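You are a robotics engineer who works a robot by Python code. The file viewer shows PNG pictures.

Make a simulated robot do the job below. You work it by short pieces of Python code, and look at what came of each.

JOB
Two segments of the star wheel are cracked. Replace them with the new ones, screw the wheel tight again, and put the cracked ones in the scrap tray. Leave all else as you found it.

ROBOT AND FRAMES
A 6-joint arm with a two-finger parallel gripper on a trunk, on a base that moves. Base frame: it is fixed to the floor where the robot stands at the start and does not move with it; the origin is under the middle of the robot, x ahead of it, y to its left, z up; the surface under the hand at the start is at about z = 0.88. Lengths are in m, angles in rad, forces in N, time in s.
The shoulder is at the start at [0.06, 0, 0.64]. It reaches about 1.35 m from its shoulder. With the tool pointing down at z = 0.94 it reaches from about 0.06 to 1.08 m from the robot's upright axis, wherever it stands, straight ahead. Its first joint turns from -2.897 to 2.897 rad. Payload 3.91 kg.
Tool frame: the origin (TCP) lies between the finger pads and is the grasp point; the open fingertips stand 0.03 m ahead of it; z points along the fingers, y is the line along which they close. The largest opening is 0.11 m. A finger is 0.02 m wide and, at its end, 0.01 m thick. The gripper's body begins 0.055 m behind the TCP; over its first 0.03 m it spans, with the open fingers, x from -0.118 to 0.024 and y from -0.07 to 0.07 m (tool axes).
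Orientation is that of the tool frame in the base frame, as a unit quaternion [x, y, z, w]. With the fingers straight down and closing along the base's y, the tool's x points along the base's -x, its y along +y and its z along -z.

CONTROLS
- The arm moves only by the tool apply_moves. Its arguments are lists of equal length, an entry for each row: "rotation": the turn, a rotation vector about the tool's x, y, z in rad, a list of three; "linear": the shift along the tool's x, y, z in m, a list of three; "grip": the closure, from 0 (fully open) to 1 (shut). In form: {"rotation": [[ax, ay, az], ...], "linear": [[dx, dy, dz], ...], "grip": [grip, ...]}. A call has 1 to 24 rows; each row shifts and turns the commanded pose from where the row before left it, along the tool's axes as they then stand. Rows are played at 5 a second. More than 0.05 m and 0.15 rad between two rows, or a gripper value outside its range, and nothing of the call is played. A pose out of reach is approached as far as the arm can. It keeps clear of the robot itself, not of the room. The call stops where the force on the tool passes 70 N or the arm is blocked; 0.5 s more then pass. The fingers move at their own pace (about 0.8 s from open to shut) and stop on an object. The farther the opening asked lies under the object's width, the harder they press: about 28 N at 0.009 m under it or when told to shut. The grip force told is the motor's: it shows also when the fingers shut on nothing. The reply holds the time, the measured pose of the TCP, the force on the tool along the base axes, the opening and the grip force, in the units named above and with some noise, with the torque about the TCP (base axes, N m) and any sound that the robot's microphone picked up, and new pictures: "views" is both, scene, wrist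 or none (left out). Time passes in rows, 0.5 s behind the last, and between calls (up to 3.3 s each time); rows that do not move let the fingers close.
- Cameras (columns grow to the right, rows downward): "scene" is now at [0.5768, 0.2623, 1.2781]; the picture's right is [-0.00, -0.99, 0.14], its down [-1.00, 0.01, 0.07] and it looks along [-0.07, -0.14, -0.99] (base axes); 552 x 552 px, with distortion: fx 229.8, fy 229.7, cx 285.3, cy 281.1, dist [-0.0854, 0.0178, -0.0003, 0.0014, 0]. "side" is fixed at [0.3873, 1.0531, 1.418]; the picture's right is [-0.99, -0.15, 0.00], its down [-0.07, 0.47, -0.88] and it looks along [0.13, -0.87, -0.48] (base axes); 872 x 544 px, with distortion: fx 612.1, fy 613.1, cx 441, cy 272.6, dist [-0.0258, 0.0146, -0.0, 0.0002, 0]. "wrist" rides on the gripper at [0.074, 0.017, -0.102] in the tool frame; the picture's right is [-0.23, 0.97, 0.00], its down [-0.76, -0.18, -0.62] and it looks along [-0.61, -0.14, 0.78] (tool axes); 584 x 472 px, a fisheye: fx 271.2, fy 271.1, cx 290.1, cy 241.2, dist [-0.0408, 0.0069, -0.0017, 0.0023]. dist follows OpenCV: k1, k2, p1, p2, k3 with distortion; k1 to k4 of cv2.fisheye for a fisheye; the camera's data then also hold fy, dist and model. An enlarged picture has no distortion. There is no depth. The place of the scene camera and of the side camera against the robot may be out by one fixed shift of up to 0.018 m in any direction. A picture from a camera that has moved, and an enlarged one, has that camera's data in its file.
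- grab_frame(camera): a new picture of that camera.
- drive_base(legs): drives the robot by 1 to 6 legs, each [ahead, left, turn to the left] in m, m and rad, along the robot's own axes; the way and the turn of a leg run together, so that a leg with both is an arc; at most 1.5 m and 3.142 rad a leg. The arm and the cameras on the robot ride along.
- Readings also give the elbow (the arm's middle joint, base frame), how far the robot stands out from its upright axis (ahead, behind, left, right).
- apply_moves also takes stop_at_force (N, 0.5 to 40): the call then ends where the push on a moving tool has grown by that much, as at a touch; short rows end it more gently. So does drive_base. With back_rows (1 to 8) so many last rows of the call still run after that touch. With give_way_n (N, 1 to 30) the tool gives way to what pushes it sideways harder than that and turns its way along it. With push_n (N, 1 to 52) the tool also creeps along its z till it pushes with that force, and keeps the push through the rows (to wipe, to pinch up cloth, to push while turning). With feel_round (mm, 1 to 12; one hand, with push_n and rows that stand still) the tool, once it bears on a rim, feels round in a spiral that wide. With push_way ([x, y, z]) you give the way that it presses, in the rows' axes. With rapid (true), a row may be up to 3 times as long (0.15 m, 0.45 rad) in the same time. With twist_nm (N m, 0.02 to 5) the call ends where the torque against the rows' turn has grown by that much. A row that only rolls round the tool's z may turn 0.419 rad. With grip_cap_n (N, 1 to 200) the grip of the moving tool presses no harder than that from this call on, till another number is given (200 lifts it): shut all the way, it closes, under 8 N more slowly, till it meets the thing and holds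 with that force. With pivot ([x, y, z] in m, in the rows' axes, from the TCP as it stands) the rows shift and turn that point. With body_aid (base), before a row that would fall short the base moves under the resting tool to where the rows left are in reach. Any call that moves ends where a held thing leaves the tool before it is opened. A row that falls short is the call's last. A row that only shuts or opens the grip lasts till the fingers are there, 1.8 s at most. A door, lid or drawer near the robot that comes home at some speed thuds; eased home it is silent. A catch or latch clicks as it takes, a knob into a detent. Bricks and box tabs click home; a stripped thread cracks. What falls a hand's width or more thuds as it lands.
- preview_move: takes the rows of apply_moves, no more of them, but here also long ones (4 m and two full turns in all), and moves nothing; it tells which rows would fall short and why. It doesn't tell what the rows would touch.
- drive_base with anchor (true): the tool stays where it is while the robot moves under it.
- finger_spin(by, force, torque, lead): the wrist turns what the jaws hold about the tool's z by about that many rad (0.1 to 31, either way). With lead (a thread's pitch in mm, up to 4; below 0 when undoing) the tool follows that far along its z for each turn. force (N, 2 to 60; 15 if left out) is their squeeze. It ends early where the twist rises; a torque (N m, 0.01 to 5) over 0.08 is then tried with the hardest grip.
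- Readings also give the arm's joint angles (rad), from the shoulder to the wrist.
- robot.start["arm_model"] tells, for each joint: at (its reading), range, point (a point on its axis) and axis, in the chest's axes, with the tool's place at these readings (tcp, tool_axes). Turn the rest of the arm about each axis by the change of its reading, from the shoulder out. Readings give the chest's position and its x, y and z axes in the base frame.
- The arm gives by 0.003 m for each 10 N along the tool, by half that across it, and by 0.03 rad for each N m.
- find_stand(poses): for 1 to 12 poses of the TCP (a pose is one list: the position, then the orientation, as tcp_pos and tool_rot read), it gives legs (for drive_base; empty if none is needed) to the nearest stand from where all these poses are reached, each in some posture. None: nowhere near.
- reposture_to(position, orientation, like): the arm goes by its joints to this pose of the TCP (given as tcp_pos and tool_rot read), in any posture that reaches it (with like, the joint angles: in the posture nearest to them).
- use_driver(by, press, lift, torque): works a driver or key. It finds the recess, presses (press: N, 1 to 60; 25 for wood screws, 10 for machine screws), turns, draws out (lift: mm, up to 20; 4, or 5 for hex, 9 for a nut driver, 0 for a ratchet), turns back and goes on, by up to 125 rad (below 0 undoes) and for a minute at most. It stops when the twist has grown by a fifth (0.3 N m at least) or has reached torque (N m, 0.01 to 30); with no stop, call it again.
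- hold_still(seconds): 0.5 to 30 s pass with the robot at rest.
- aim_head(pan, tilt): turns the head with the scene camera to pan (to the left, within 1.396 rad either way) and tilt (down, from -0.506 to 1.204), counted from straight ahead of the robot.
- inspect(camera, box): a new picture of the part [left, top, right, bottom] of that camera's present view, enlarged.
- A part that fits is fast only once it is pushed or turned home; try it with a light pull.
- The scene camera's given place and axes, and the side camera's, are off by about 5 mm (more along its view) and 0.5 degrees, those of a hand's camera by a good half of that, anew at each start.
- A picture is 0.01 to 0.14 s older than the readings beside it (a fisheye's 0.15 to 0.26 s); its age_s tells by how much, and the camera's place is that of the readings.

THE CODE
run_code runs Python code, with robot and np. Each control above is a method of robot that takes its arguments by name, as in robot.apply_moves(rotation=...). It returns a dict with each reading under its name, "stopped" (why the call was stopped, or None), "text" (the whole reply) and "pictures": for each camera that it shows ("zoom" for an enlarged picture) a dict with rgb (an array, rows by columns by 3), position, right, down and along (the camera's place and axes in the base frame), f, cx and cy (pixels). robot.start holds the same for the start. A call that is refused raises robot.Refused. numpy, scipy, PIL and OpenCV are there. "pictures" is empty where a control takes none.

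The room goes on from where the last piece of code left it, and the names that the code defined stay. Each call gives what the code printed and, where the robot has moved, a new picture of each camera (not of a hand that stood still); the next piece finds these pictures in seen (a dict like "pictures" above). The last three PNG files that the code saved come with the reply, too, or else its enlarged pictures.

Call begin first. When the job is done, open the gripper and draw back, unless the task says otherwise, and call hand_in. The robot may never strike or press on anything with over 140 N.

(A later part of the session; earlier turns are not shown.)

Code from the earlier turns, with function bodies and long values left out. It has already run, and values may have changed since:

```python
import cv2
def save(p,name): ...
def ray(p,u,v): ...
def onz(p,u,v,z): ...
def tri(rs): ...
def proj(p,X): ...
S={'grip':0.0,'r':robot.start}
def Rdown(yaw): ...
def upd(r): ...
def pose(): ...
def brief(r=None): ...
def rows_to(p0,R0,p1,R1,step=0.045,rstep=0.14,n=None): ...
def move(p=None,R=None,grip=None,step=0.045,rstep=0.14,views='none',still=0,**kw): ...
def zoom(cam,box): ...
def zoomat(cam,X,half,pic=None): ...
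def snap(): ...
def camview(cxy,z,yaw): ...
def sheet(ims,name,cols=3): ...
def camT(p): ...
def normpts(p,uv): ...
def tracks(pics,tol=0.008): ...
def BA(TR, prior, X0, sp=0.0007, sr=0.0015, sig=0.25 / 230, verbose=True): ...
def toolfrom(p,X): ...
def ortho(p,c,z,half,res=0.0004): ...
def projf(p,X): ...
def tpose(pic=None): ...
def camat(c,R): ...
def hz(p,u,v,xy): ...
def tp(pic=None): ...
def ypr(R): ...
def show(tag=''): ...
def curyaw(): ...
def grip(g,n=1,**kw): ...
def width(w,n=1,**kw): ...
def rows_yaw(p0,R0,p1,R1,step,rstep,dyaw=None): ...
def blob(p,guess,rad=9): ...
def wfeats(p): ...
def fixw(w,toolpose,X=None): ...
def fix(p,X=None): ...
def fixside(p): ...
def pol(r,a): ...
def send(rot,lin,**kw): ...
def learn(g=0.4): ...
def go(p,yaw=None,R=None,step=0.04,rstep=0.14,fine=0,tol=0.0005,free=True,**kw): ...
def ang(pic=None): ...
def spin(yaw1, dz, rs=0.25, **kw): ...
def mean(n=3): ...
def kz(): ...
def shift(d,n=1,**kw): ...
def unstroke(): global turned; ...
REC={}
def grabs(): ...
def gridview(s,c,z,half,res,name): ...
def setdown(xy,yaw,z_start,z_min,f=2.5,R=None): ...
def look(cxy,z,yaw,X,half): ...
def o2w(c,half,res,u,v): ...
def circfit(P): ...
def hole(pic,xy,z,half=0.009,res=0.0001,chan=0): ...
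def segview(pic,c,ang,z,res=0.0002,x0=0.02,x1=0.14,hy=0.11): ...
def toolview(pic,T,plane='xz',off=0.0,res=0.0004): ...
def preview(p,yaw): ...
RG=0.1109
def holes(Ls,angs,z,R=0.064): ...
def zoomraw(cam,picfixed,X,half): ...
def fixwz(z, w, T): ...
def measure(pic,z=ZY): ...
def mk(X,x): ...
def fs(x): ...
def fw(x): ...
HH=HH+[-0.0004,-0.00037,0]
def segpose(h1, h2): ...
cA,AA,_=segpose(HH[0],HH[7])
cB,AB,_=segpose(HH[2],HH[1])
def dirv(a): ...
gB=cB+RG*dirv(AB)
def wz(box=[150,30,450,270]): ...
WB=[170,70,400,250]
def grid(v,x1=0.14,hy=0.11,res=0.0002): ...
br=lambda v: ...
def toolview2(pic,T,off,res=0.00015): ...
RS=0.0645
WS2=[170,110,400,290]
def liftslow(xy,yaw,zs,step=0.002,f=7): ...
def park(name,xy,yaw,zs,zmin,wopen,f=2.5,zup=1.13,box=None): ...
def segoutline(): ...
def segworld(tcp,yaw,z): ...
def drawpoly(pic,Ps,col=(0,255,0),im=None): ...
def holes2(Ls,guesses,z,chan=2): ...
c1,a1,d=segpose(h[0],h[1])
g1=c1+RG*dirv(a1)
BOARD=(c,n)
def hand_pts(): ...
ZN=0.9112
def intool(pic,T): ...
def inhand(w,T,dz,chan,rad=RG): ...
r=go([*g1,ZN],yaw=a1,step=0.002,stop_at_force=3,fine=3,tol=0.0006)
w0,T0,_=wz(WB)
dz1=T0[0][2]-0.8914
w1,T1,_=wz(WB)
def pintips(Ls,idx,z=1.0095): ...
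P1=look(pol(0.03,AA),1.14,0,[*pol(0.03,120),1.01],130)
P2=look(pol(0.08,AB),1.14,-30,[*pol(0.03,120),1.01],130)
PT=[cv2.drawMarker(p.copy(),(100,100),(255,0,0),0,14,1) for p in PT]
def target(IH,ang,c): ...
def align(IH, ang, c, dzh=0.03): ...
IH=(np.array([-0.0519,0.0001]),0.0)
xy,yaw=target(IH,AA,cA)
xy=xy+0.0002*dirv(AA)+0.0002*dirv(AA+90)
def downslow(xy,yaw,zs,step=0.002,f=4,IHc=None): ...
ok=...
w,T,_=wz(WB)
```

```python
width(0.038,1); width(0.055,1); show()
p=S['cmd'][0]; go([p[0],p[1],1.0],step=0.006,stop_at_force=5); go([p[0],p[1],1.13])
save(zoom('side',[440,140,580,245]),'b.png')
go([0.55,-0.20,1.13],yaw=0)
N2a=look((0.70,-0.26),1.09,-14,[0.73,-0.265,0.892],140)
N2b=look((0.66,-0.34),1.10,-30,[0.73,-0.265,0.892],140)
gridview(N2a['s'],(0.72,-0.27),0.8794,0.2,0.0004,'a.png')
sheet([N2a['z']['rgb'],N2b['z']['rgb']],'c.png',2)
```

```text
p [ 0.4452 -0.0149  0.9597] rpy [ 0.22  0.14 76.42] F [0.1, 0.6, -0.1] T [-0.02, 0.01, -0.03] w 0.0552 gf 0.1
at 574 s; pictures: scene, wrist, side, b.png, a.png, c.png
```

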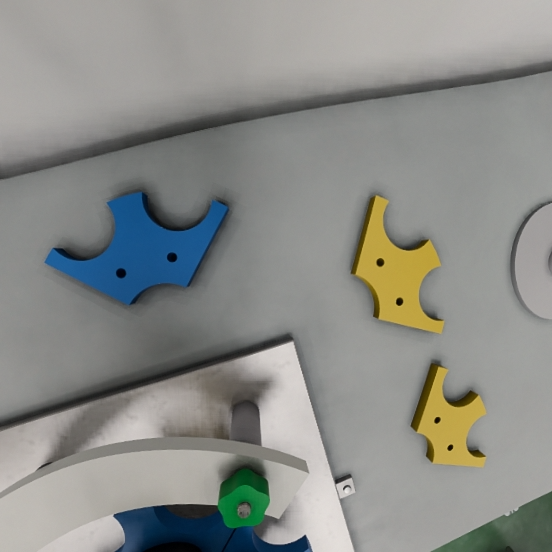

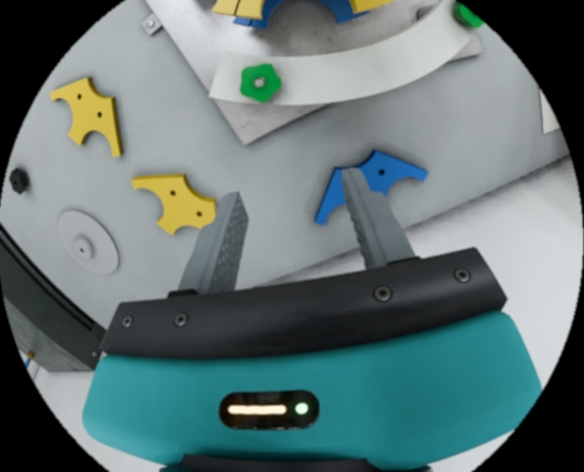

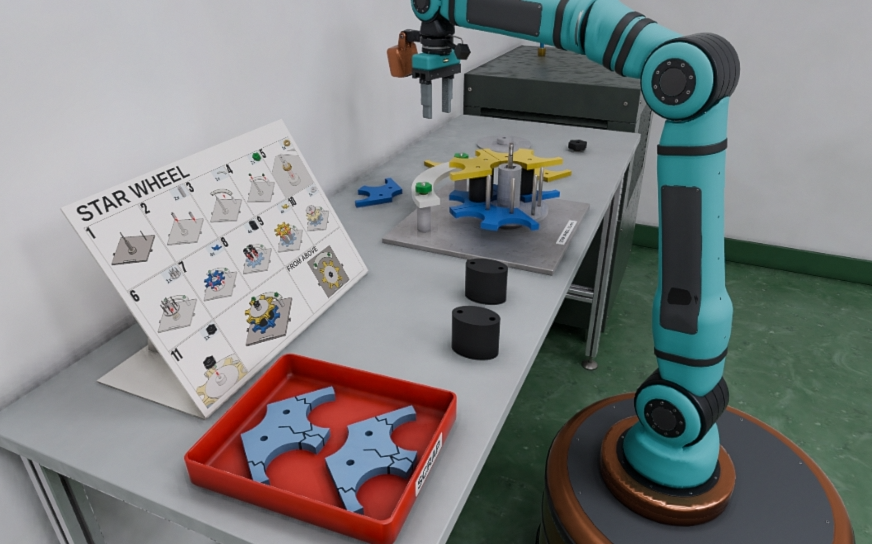

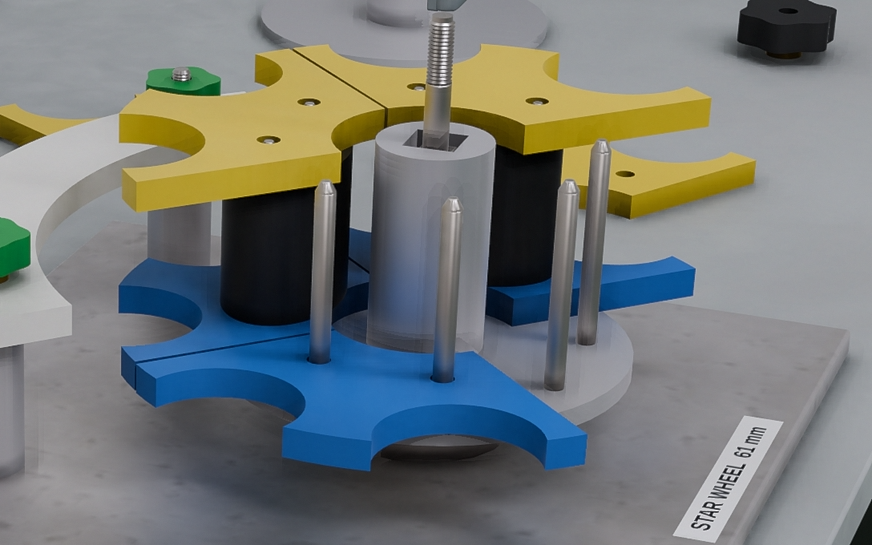

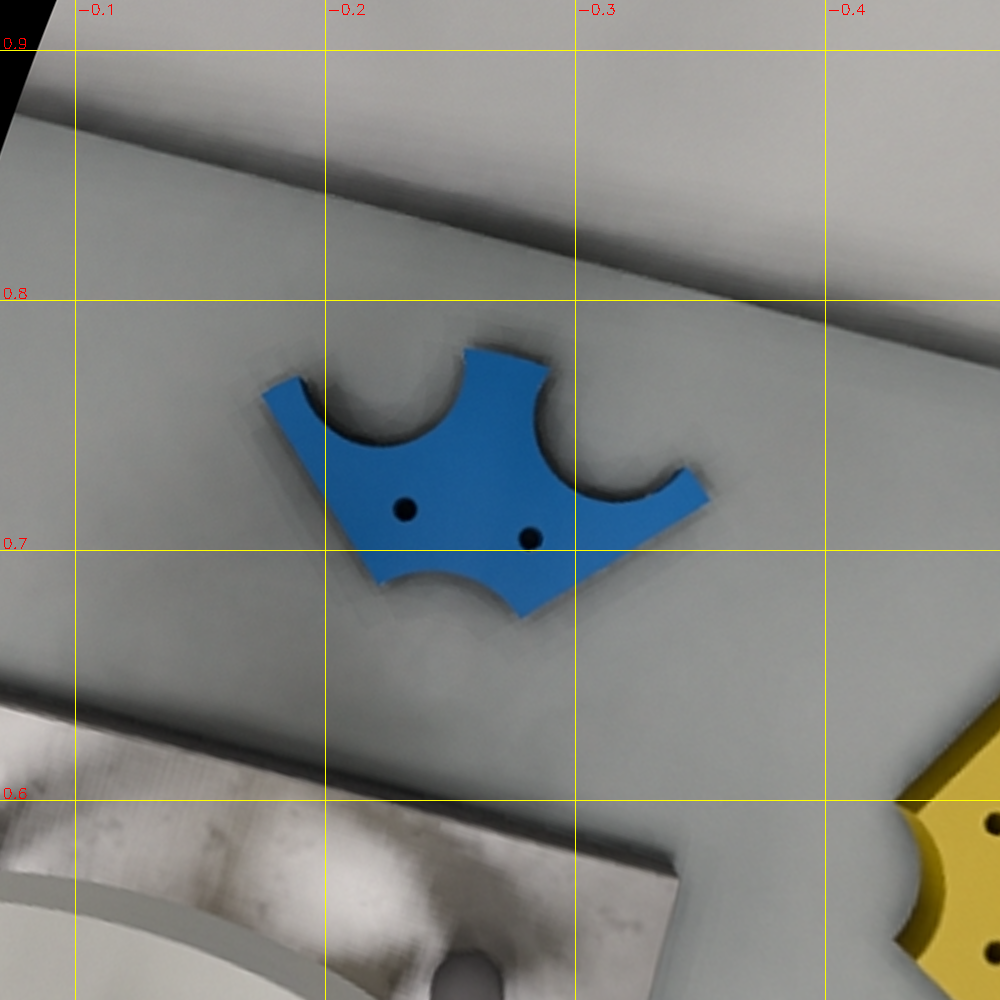

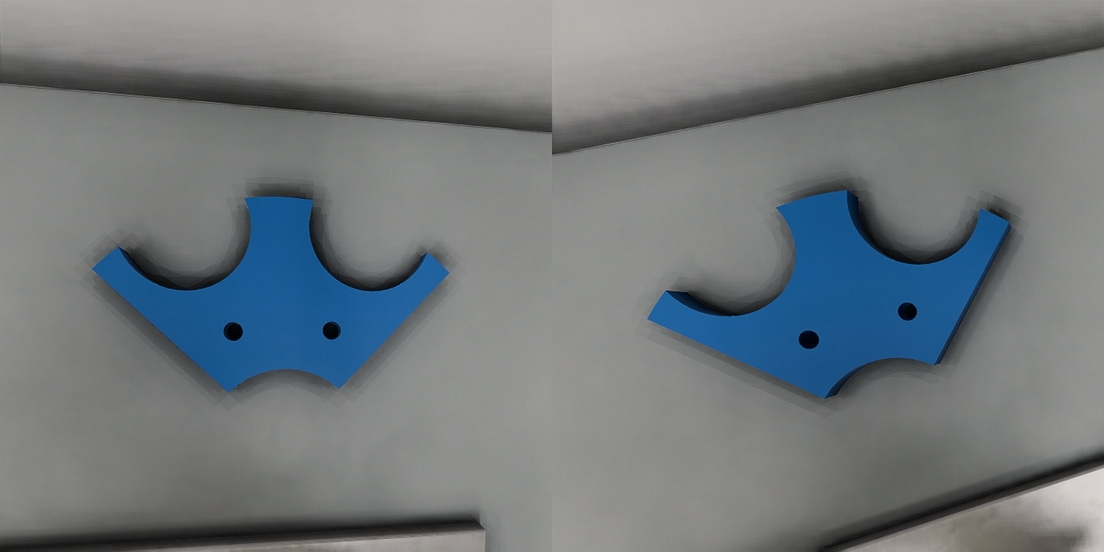

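```python
h=holes2((N2a,N2b),[onz(N2a['z'],233,331,0.892)[:2],onz(N2a['z'],331,330,0.892)[:2]],0.892)
c2,a2,d=segpose(h[0],h[1]); print(c2,a2,d)
r2=c2+0.0819*dirv(a2); y2=a2+90
width(0.100,1)
go([0.60,-0.25,1.12],yaw=y2); go([*r2,1.10],yaw=y2,step=0.025,stop_at_force=4); 
r=go([*r2,0.94],yaw=y2,step=0.01,stop_at_force=4,fine=1); show(); assert not r['stopped']
r=go([*r2,ZN+0.0005],yaw=y2,step=0.002,stop_at_force=3,fine=2,tol=0.0007); show()
save(zoom('side',[310,80,470,230]),'a.png')
```

```text
[ 0.715  -0.2336  0.8909] [0.1 0.1] r 4.48
[ 0.7038 -0.2813  0.8908] [0.08 0.08] r 4.46
[ 0.6518 -0.2439] -13.260895983656821 0.048963118314636525
 p [ 0.7313 -0.2627  0.9392] rpy [-0.07  0.1  76.75] F [0.5, 0.1, -0.5] T [0.01, -0.04, 0.01] w 0.1001 gf 0.0  
 p [ 0.7318 -0.2626  0.9121] rpy [-0.08  0.1  76.76] F [-1.0, -0.4, -0.3] T [0.0, 0.01, -0.01] w 0.1001 gf 0.1
at 596 s; pictures: scene, wrist, side, a.png
```

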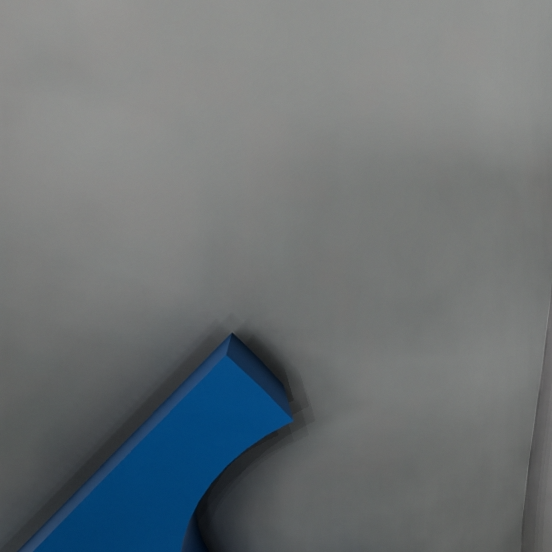

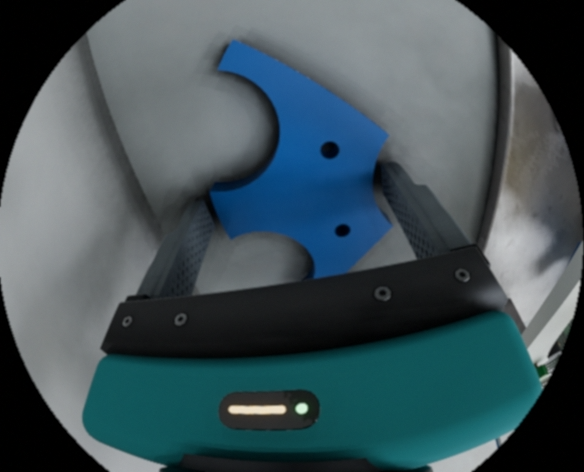

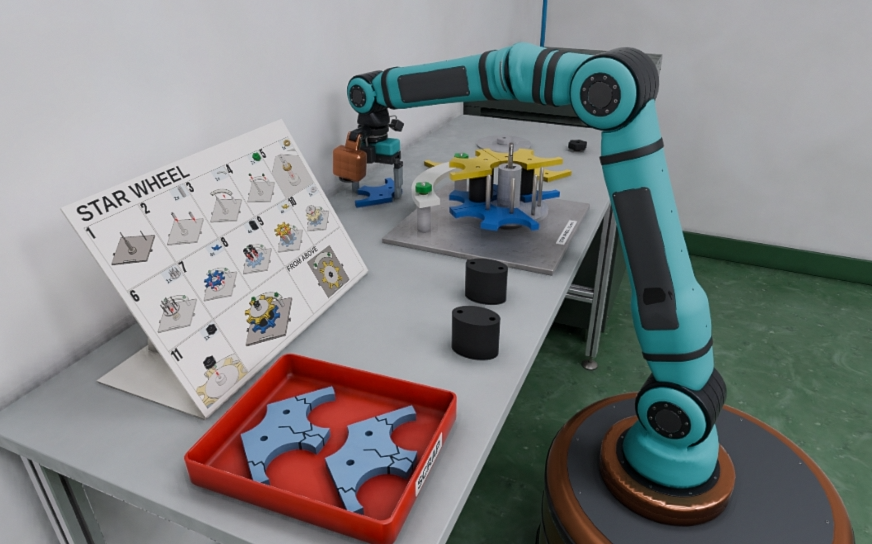

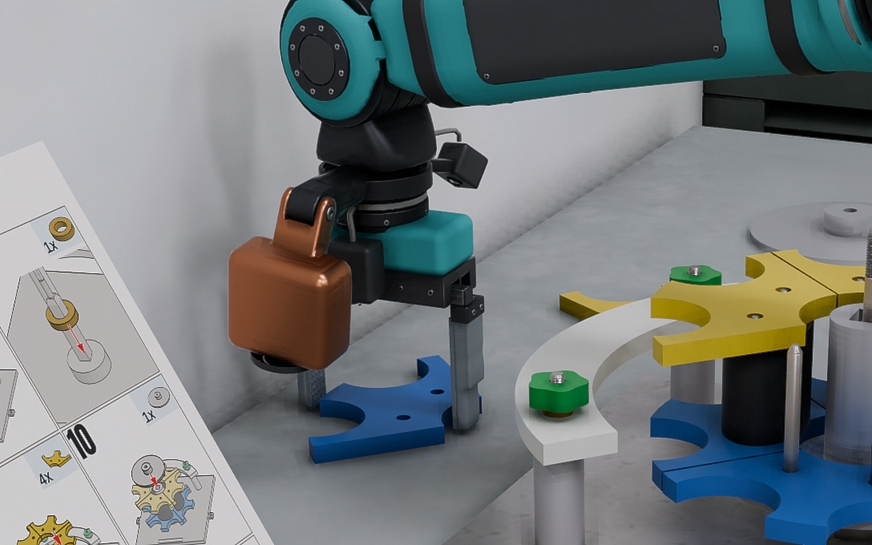

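```python
width(0.091,1); grip(1.0,2); show()
go([*r2,0.94],step=0.005,free=False); show()
go([*r2,1.12],step=0.025)
go([0.58,-0.15,1.13],step=0.03)
cN=c1-0.004*dirv(a1); rN=cN+0.0819*dirv(a1)
ims=park('n2',rN,a1+90,0.921,0.900,0.100,zup=1.13,box=[140,30,450,300])
width(0.055,1)
N1a=look((0.55,0.27),1.07,0,[0.56,0.27,0.892],130)
N1b=look((0.55,0.19),1.09,-30,[0.56,0.27,0.892],130)
h=holes2((N1a,N1b),[cN+0.06405*dirv(a1+22.5),cN+0.06405*dirv(a1-22.5)],0.8914)
c2,a2,d=segpose(h[0],h[1]); g2=c2+RG*dirv(a2); print(c2,a2,d,g2)
print('board clearance',(((Rdown(np.radians(a2)).apply(hand_pts())+[*g2,0.911])-BOARD[0])@BOARD[1]).min())
sheet([*ims,N1a['z']['rgb']],'a.png',3)
```

```text
p [ 0.7315 -0.2625  0.9116] rpy [ 0.12 -0.03 76.77] F [0.5, 0.6, -0.1] T [0.0, -0.01, -0.03] w 0.0879 gf 27.9  
 p [ 0.7319 -0.2623  0.9386] rpy [ 0.16 -0.04 76.76] F [-0.3, -0.2, 0.0] T [0.0, 0.03, 0.01] w 0.0879 gf 27.6  
down p [0.5592 0.2698 0.9114] rpy [ 0.02  0.05 71.47] F [0.3, 0.5, 1.1] T [0.03, -0.06, -0.03] w 0.0879 gf 27.9 stopped in row 9: the force on the tool changed by as much as was asked; the commanded pose now lies on the row's line, as far along as the tool got 
[0.5468 0.2991 0.8912] [0.01 0.01] r 4.49
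[0.5306 0.2529 0.8911] [0.02 0.02] r 4.5
[0.4828 0.2956] -19.294181445681165 0.048941812840011915 [0.5875 0.2589]
board clearance 0.016684240367098858
at 623 s; pictures: scene, wrist, side, a.png
```

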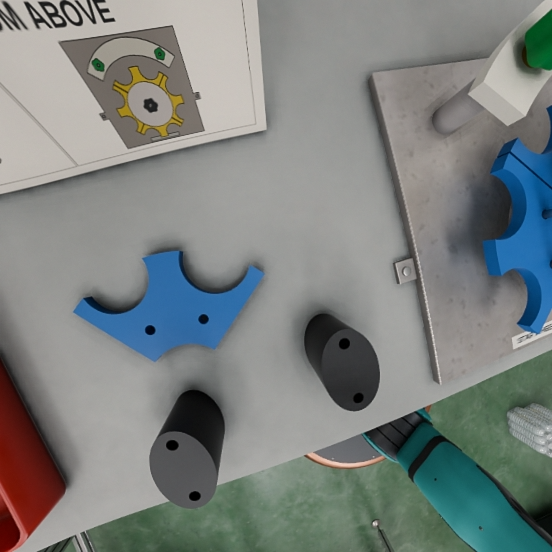

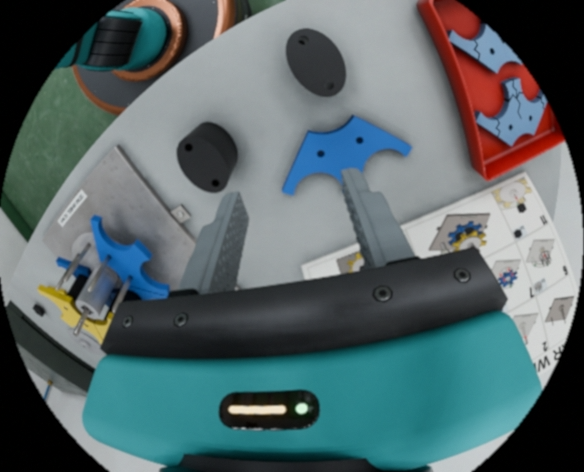

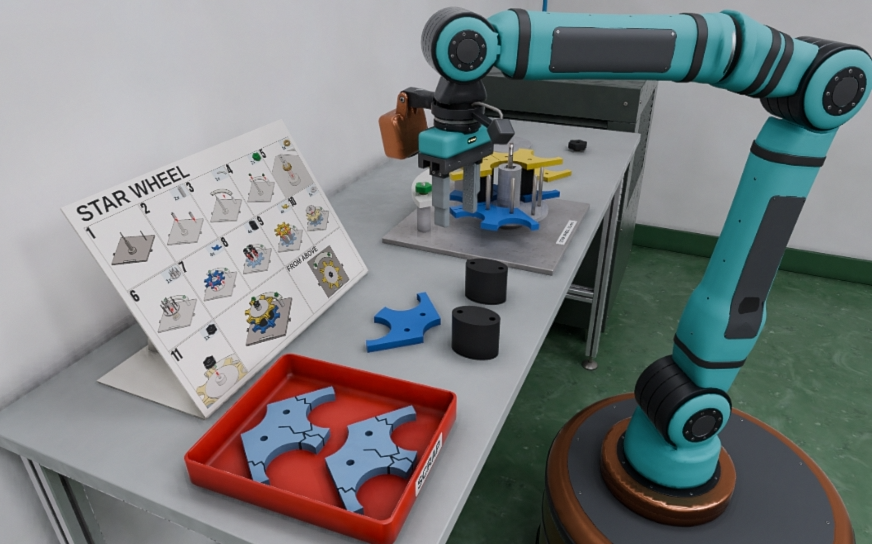

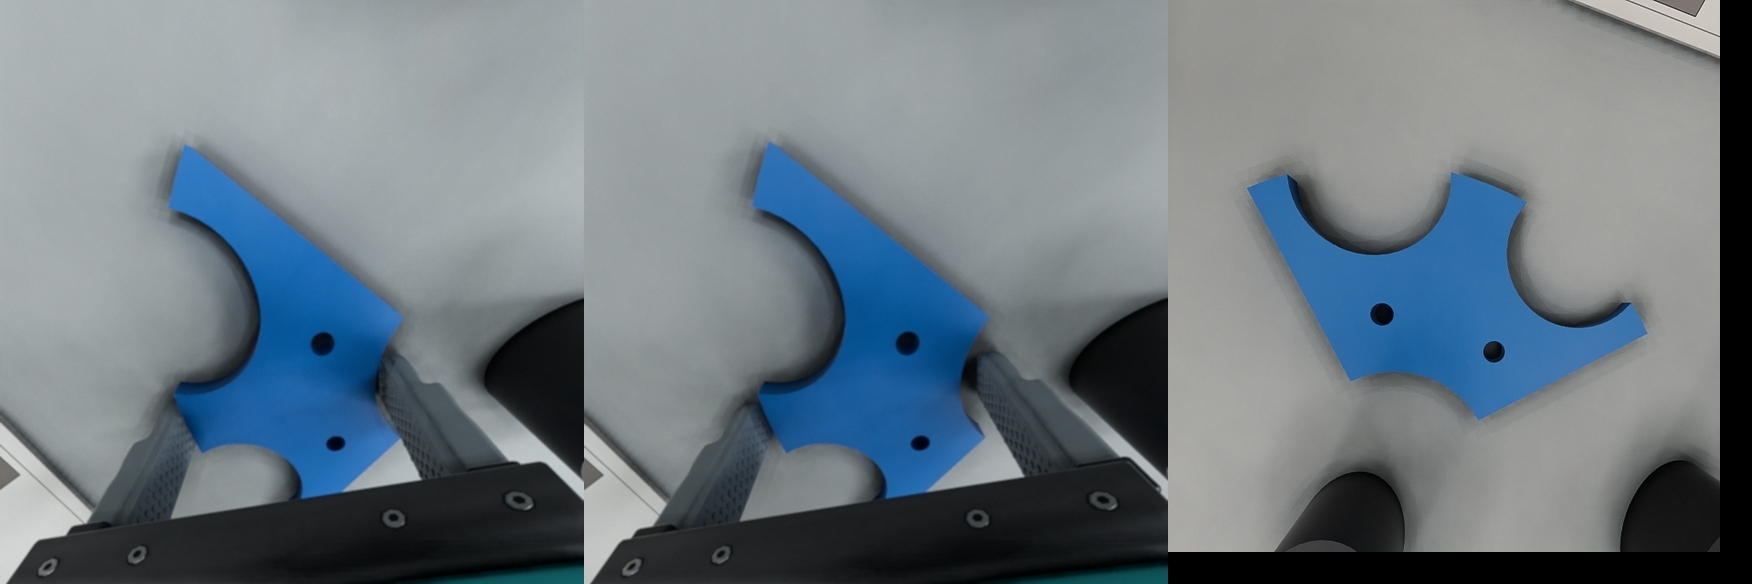

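```python
def pickseg(g,a,chan,ztop=0.8913):
    width(0.055,1)
    go([*g,1.08],yaw=a); r=go([*g,0.96],yaw=a,step=0.015,stop_at_force=4,fine=1); assert not r['stopped']
    r=go([*g,0.925],yaw=a,step=0.004,stop_at_force=3,fine=1); assert not r['stopped']
    r=go([*g,ZN],yaw=a,step=0.002,stop_at_force=3,fine=3,tol=0.0006); show(); assert not r['stopped']
    width(0.037,1); grip(1.0,2); show()
    w0,T0,_=wz(WB); dz=T0[0][2]-ztop; m,an=inhand(w0,T0,dz,chan)
    go([*g,0.925],yaw=a,step=0.003,free=False)
    w1,T1,_=wz(WB); m1,an1=inhand(w1,T1,dz,chan)
    go([*g,1.13],yaw=a,step=0.025)
    return ((m+m1)/2+[0.0002,-0.0001],(an+an1)/2),dz
IH,dz=pickseg(g2,a2,2)
xy,yaw=target(IH,AB,cB); yaw-=360; xy=xy+0.0002*dirv(AB)
go([*xy,1.13],yaw=-60,step=0.03); go([*xy,1.13],yaw=yaw,rstep=0.12); go([*xy,1.06],yaw=yaw,step=0.02,fine=2); go([*xy,1.048],yaw=yaw,step=0.004,fine=4,tol=0.0005); show(); print(dz,align(IH,AB,cB))
w,T,_=wz(WB); save(w,'a.png')
```

```text
p [0.5873 0.2588 0.9105] rpy [ -0.05  -0.16 -19.28] F [0.3, -0.1, 0.4] T [-0.01, 0.03, 0.01] w 0.055 gf 0.0  
 p [0.5876 0.259  0.9111] rpy [ -0.12  -0.1  -19.29] F [-0.7, 0.3, -0.1] T [0.0, -0.01, -0.04] w 0.0326 gf 28.0  
in hand: mid mm [-52.54   0.08] angle -0.0 gap 48.73 r [4.35 4.18]
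in hand: mid mm [-52.69   0.07] angle 0.08 gap 48.67 r [4.23 4.11]
 p [ 0.3109 -0.097   1.0478] rpy [ -0.14   0.02 166.14] F [0.2, 0.1, -1.3] T [-0.03, 0.02, -0.04] w 0.0326 gf 27.8  
0.01977999322137869 [[-0.4774  0.1225]
 [-0.3911  0.1445]]
at 657 s; pictures: scene, wrist, side, a.png
```

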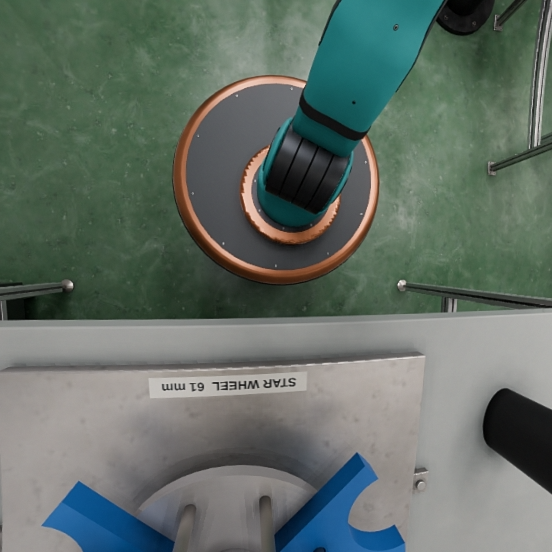

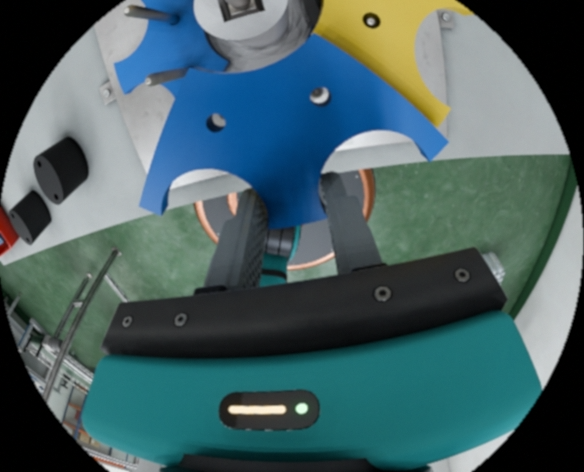

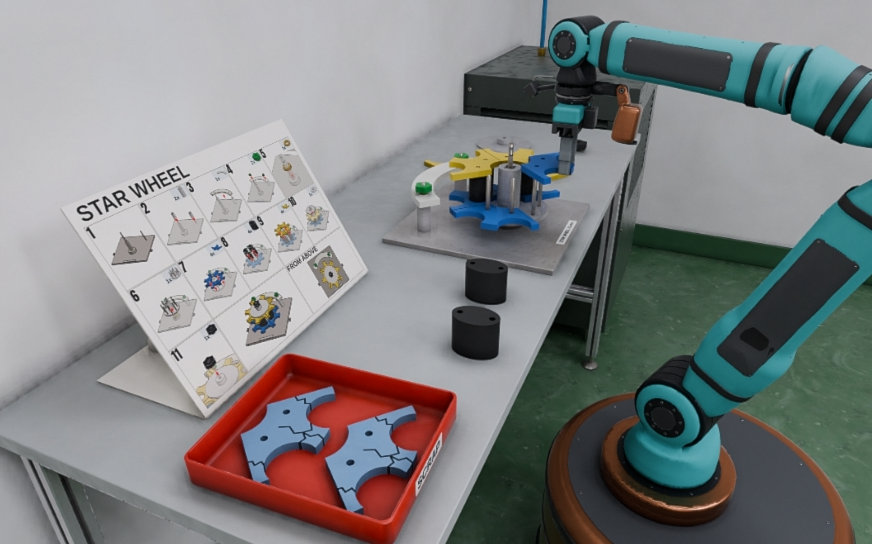

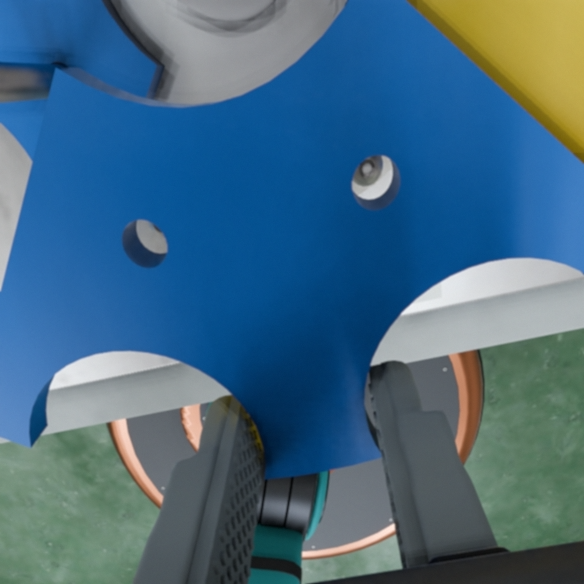

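```python
xy=xy+0.0003*dirv(AB)
ok=downslow(xy,yaw,[1.038,1.026],step=0.001,f=3.5,IHc=(IH,AB,cB))
if ok: ok=downslow(xy,yaw,[1.0,0.976],step=0.002,f=4,IHc=(IH,AB,cB))
if ok: ok=downslow(xy,yaw,[0.966,0.953],step=0.001,f=3.5,IHc=(IH,AB,cB))
w,T,_=wz(WB); save(w,'a.png'); save(zoom('side',[460,150,600,245]),'b.png'); print('expected seat',0.9394+dz)
```

```text
p [ 0.3098 -0.0961  1.0379] rpy [  0.18   0.28 166.1 ] F [0.9, 0.0, 1.0] T [0.02, -0.13, -0.02] w 0.0326 gf 27.7  
     off [[0.64, -0.22], [0.69, -0.2]]
 p [ 0.31   -0.0963  1.0258] rpy [  0.36   0.13 166.13] F [1.8, -1.5, 0.4] T [-0.03, -0.01, -0.01] w 0.0326 gf 28.0  
     off [[0.5, 0.01], [0.58, 0.03]]
 p [ 0.3099 -0.0965  0.9993] rpy [  0.34   0.16 166.14] F [1.4, -1.0, -0.3] T [0.02, -0.02, 0.05] w 0.0326 gf 27.6  
     off [[0.52, 0.19], [0.61, 0.21]]
 p [ 0.31   -0.0963  0.9753] rpy [  0.36   0.15 166.12] F [1.0, -0.6, 0.3] T [-0.04, 0.0, -0.02] w 0.0326 gf 28.2  
     off [[0.51, -0.06], [0.58, -0.04]]
 p [ 0.3102 -0.0957  0.9658] rpy [  0.33   0.18 166.08] F [1.5, -0.5, 0.1] T [0.04, -0.01, 0.01] w 0.0326 gf 28.1  
     off [[0.47, -0.61], [0.51, -0.59]]
 p [ 0.31   -0.0961  0.9592] rpy [  0.34   0.16 166.05] F [1.5, -1.3, 0.9] T [-0.01, 0.02, -0.04] w 0.0326 gf 28.3 stopped in row 10: the force on the tool changed by as much as was asked; the commanded pose now lies on the row's line, as far along as the tool got 
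     off [[0.53, -0.22], [0.54, -0.19]]
expected seat 0.9591799932213787
at 673 s; pictures: scene, wrist, side, a.png, b.png
```

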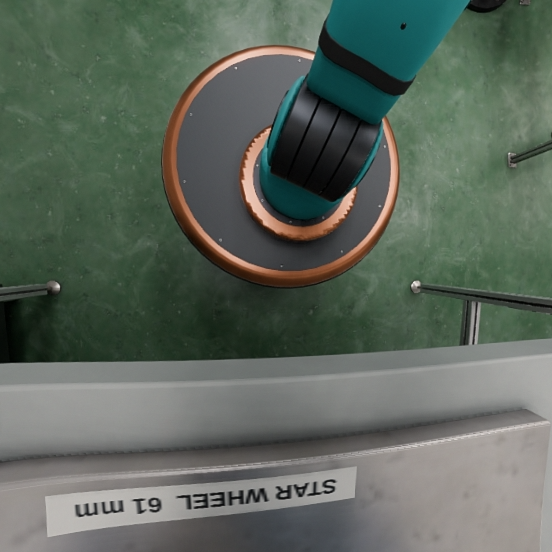

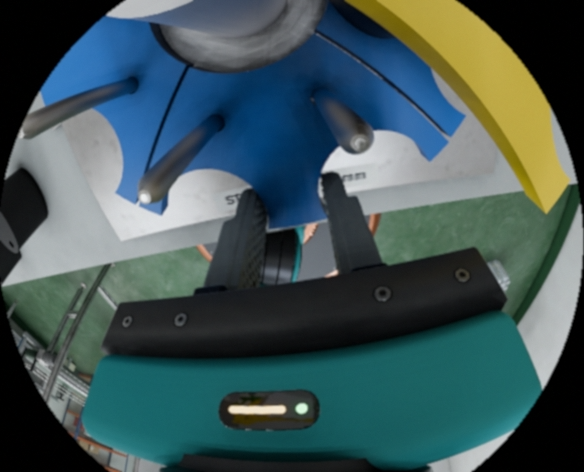

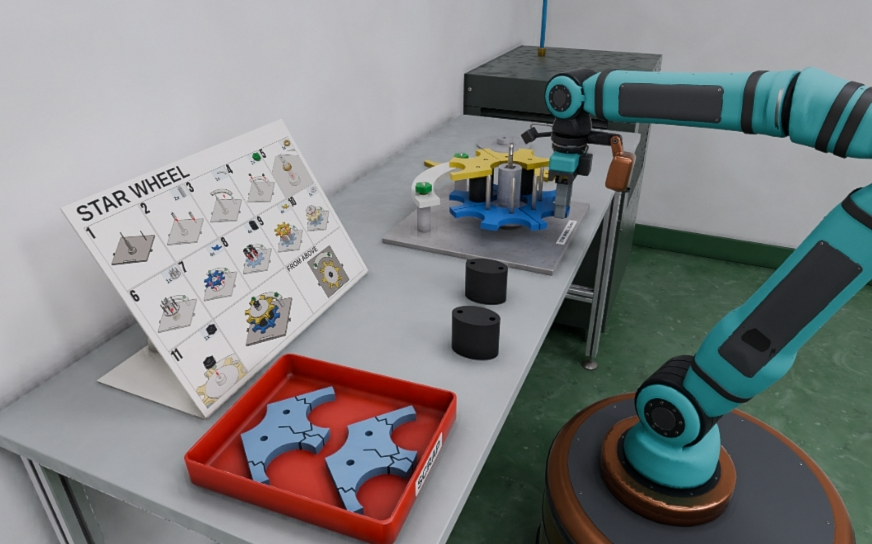

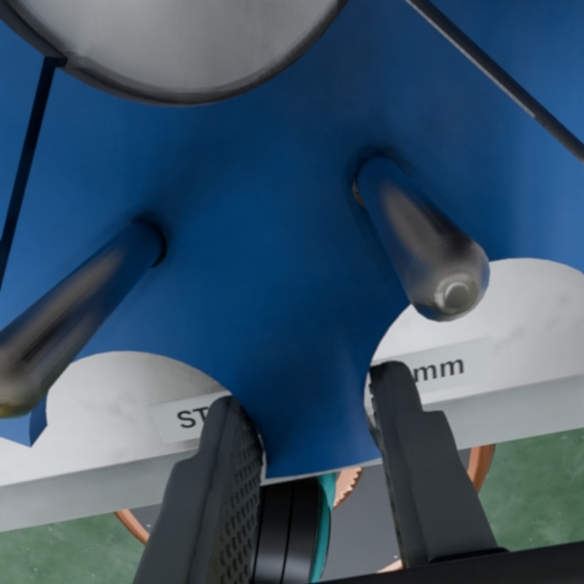

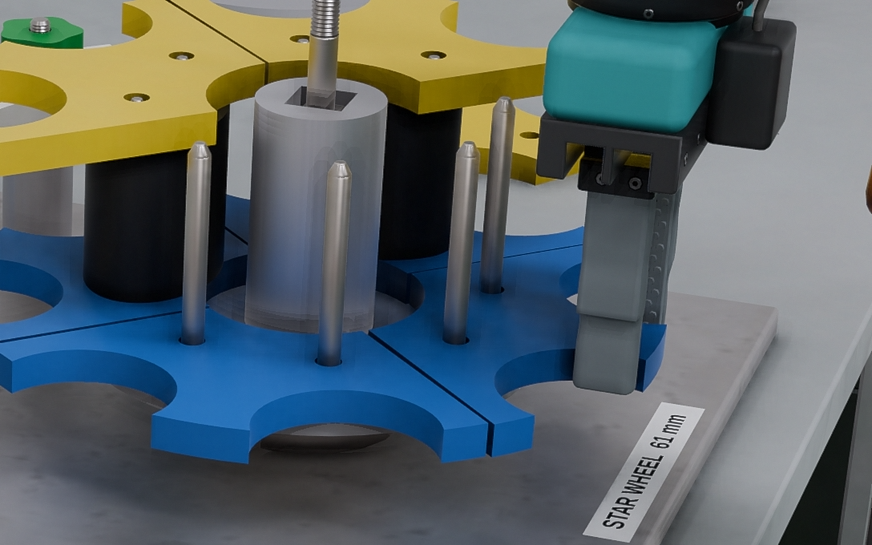

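```python
width(0.038,1); width(0.055,1); show()
p=S['cmd'][0]; go([p[0],p[1],1.0],step=0.006,stop_at_force=5); go([p[0],p[1],1.13])
save(zoom('side',[440,140,580,245]),'b.png')
def worldholes(w,T,ztop,rad,chan):
    p,R=T; yaw=ypr(R)[2]; hs=[]
    for s in (1,-1):
        g0=p[:2]+(0.05917-rad)*dirv(yaw)+s*0.0245*dirv(yaw+90)
        c,r=hole(w,g0,ztop,half=0.008,chan=chan); c,r=hole(w,c,ztop,half=0.007,chan=chan); hs.append(c)
    c,a,d=segpose(*hs); print('parked',c,a,d); return c,a
def pickspacer(name):
    c,a=worldholes(*REC[name+'_rel'],0.9394,RS,1); g=c+RS*dirv(a)
    width(0.088,1)
    go([*g,1.13],yaw=a); r=go([*g,0.985],yaw=a,step=0.02,stop_at_force=4,fine=2); assert not r['stopped']
    r=go([*g,0.954],yaw=a,step=0.004,stop_at_force=3,fine=3,tol=0.0006); show(); assert not r['stopped']
    width(0.077,1); grip(1.0,2); show()
    w0,T0,_=wz(WS2); dz=T0[0][2]-0.9394; m,an=inhand(w0,T0,dz,1,RS)
    go([*g,0.968],yaw=a,step=0.003,free=False)
    go([*g,1.15],yaw=a,step=0.025)
    w1,T1,_=wz(WS2); m1,an1=inhand(w1,T1,dz,1,RS)
    return (m1+[0.0002,-0.0001],an1),dz,T0
for k in ('sA','sB'): inhand(*REC[k+'_down'],REC[k+'_down'][1][0][2]-0.9394,1,RS)
go([*gB,1.13],yaw=-104)
IH,dz,T0=pickspacer('sB')
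xy,yaw=target(IH,AB,cB); yaw-=360
go([*xy,1.15],yaw=-104,step=0.03); go([*xy,1.15],yaw=yaw,rstep=0.12); go([*xy,1.105],yaw=yaw,step=0.015,fine=2); go([*xy,1.091],yaw=yaw,step=0.004,fine=4,tol=0.0005); show(); print(dz,align(IH,AB,cB,dz+0.06))
w,T,_=wz(WS2); inhand(w,T,dz,1,RS); save({'rgb':br(w['rgb'])},'a.png'); save(zoom('side',[470,110,600,220]),'c.png')
```

```text
p [ 0.3099 -0.0961  0.9591] rpy [  0.38   0.07 166.05] F [-0.5, -0.4, 0.2] T [0.0, 0.01, -0.01] w 0.0556 gf 0.0  
in hand: mid mm [-5.42  0.21] angle 0.26 gap 49.28 r [4.44 4.54]
in hand: mid mm [-5.58  0.12] angle 0.36 gap 49.01 r [4.52 4.6 ]
parked [0.4557 0.3754] -103.9750044364323 0.04888956820620165
 p [0.4403 0.3126 0.954 ] rpy [  -0.18   -0.   -104.02] F [0.0, 0.4, 0.9] T [-0.02, 0.01, -0.03] w 0.0884 gf 0.0  
 p [0.4398 0.3122 0.9551] rpy [  -0.26    0.34 -104.03] F [0.6, 0.0, -0.9] T [-0.07, -0.02, 0.0] w 0.0712 gf 28.3  
in hand: mid mm [-5.64  0.09] angle 0.06 gap 48.98 r [4.54 4.6 ]
in hand: mid mm [-5.64  0.1 ] angle 0.02 gap 48.94 r [4.53 4.59]
 p [ 0.3558 -0.108   1.0909] rpy [ -0.18   0.07 165.97] F [0.1, 0.4, -2.1] T [0.0, 0.03, -0.01] w 0.0712 gf 28.2  
0.015720487858818966 [[ 0.2505 -0.0076]
 [ 0.1741  0.0144]]
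in hand: mid mm [-5.95 -1.74] angle -0.62 gap 52.68 r [4.47 6.32]
at 712 s; pictures: scene, wrist, side, b.png, a.png, c.png
```

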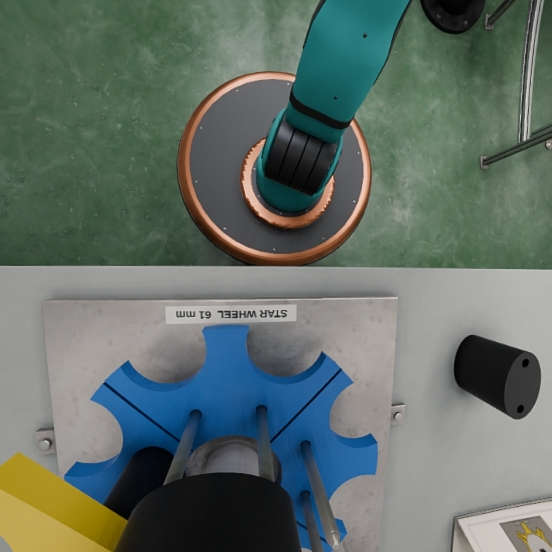

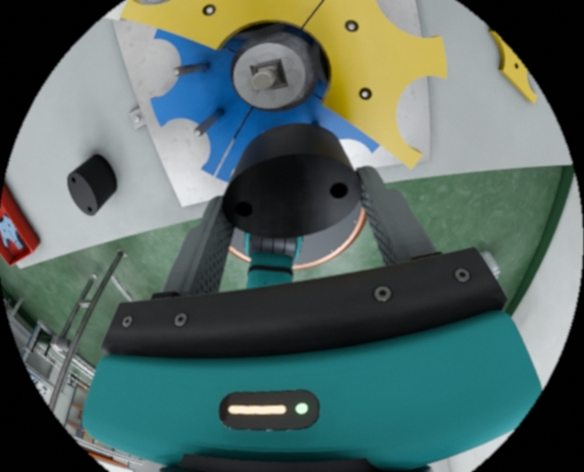

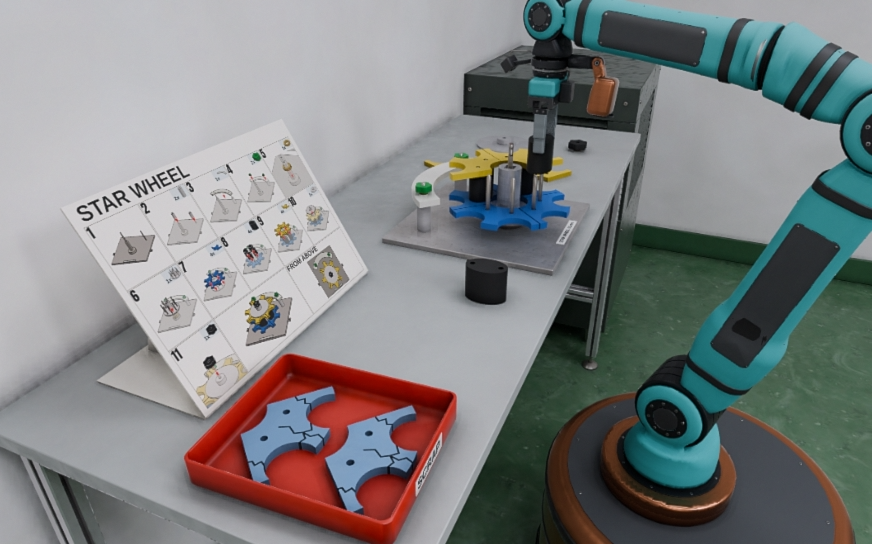

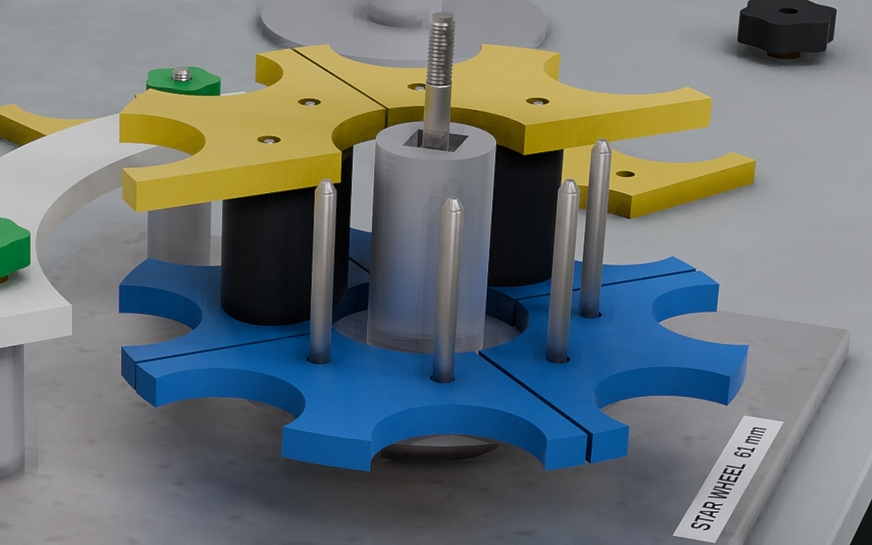

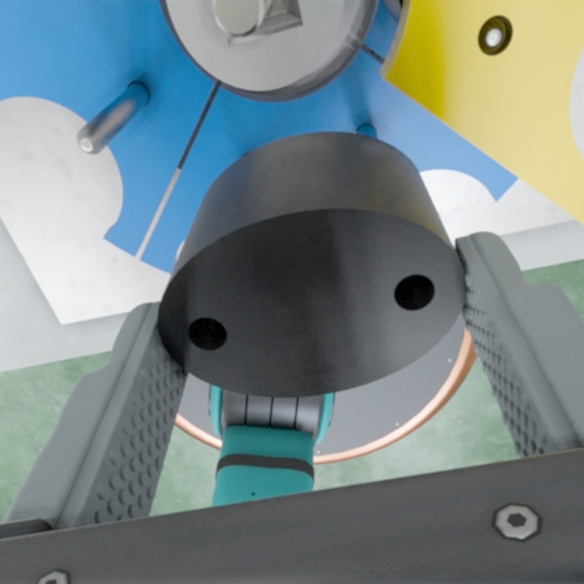

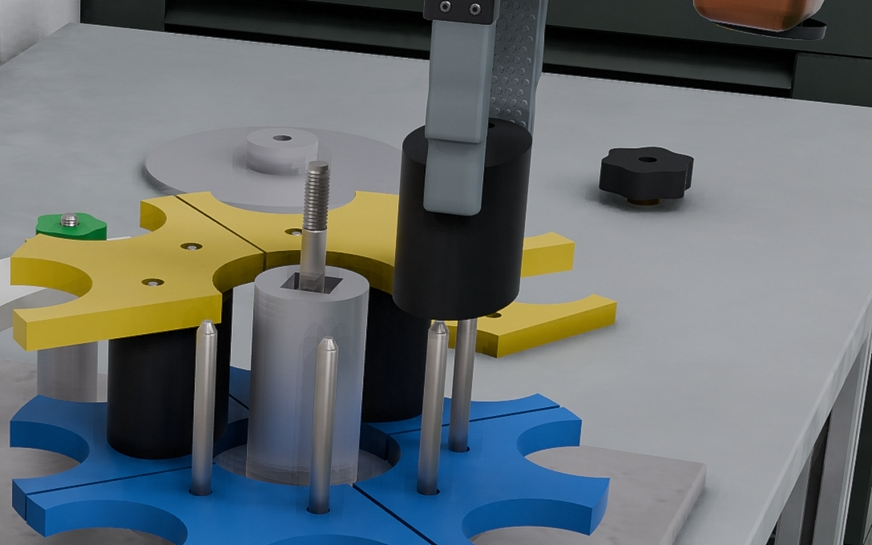

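```python
ok=downslow(xy,yaw,[1.081,1.070],step=0.001,f=3.5,IHc=(IH,AB,cB,dz+0.06))
if ok: ok=downslow(xy,yaw,[1.045,1.021],step=0.002,f=4,IHc=(IH,AB,cB,dz+0.03))
if ok: ok=downslow(xy,yaw,[1.009],step=0.001,f=4,IHc=(IH,AB,cB,dz+0.03))
w,T,_=wz(WS2); save({'rgb':br(w['rgb'])},'a.png'); save(zoom('side',[460,150,600,245]),'b.png'); print('expected seat',0.9994+dz)
```

```text
p [ 0.357  -0.1074  1.0814] rpy [  0.19  -0.13 166.03] F [-0.6, 0.5, -2.7] T [0.02, 0.04, 0.01] w 0.0712 gf 27.9  
     off [[-0.48, -0.4], [-0.5, -0.37]]
 p [ 0.3568 -0.108   1.0695] rpy [  0.18  -0.12 166.03] F [0.0, -0.4, -2.1] T [0.02, 0.0, -0.02] w 0.0712 gf 28.3  
     off [[-0.45, 0.22], [-0.47, 0.24]]
 p [ 0.3568 -0.1075  1.0454] rpy [  0.19  -0.07 166.02] F [0.4, 1.3, -2.9] T [0.04, 0.02, 0.01] w 0.0712 gf 27.8  
     off [[-0.42, -0.42], [-0.45, -0.4]]
 p [ 0.3564 -0.108   1.0228] rpy [  0.17  -0.07 166.02] F [0.3, 0.3, -2.5] T [0.02, 0.0, 0.02] w 0.0712 gf 27.7  
     off [[-0.18, 0.23], [-0.21, 0.25]]
 p [ 0.3566 -0.1077  1.0153] rpy [  0.18  -0.09 166.02] F [0.7, 0.1, -2.6] T [0.0, -0.01, 0.0] w 0.0712 gf 28.6 stopped in row 11: the force on the tool changed by as much as was asked; the commanded pose now lies on the row's line, as far along as the tool got 
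     off [[-0.25, -0.19], [-0.28, -0.17]]
expected seat 1.015120487858819
at 727 s; pictures: scene, wrist, side, a.png, b.png
```

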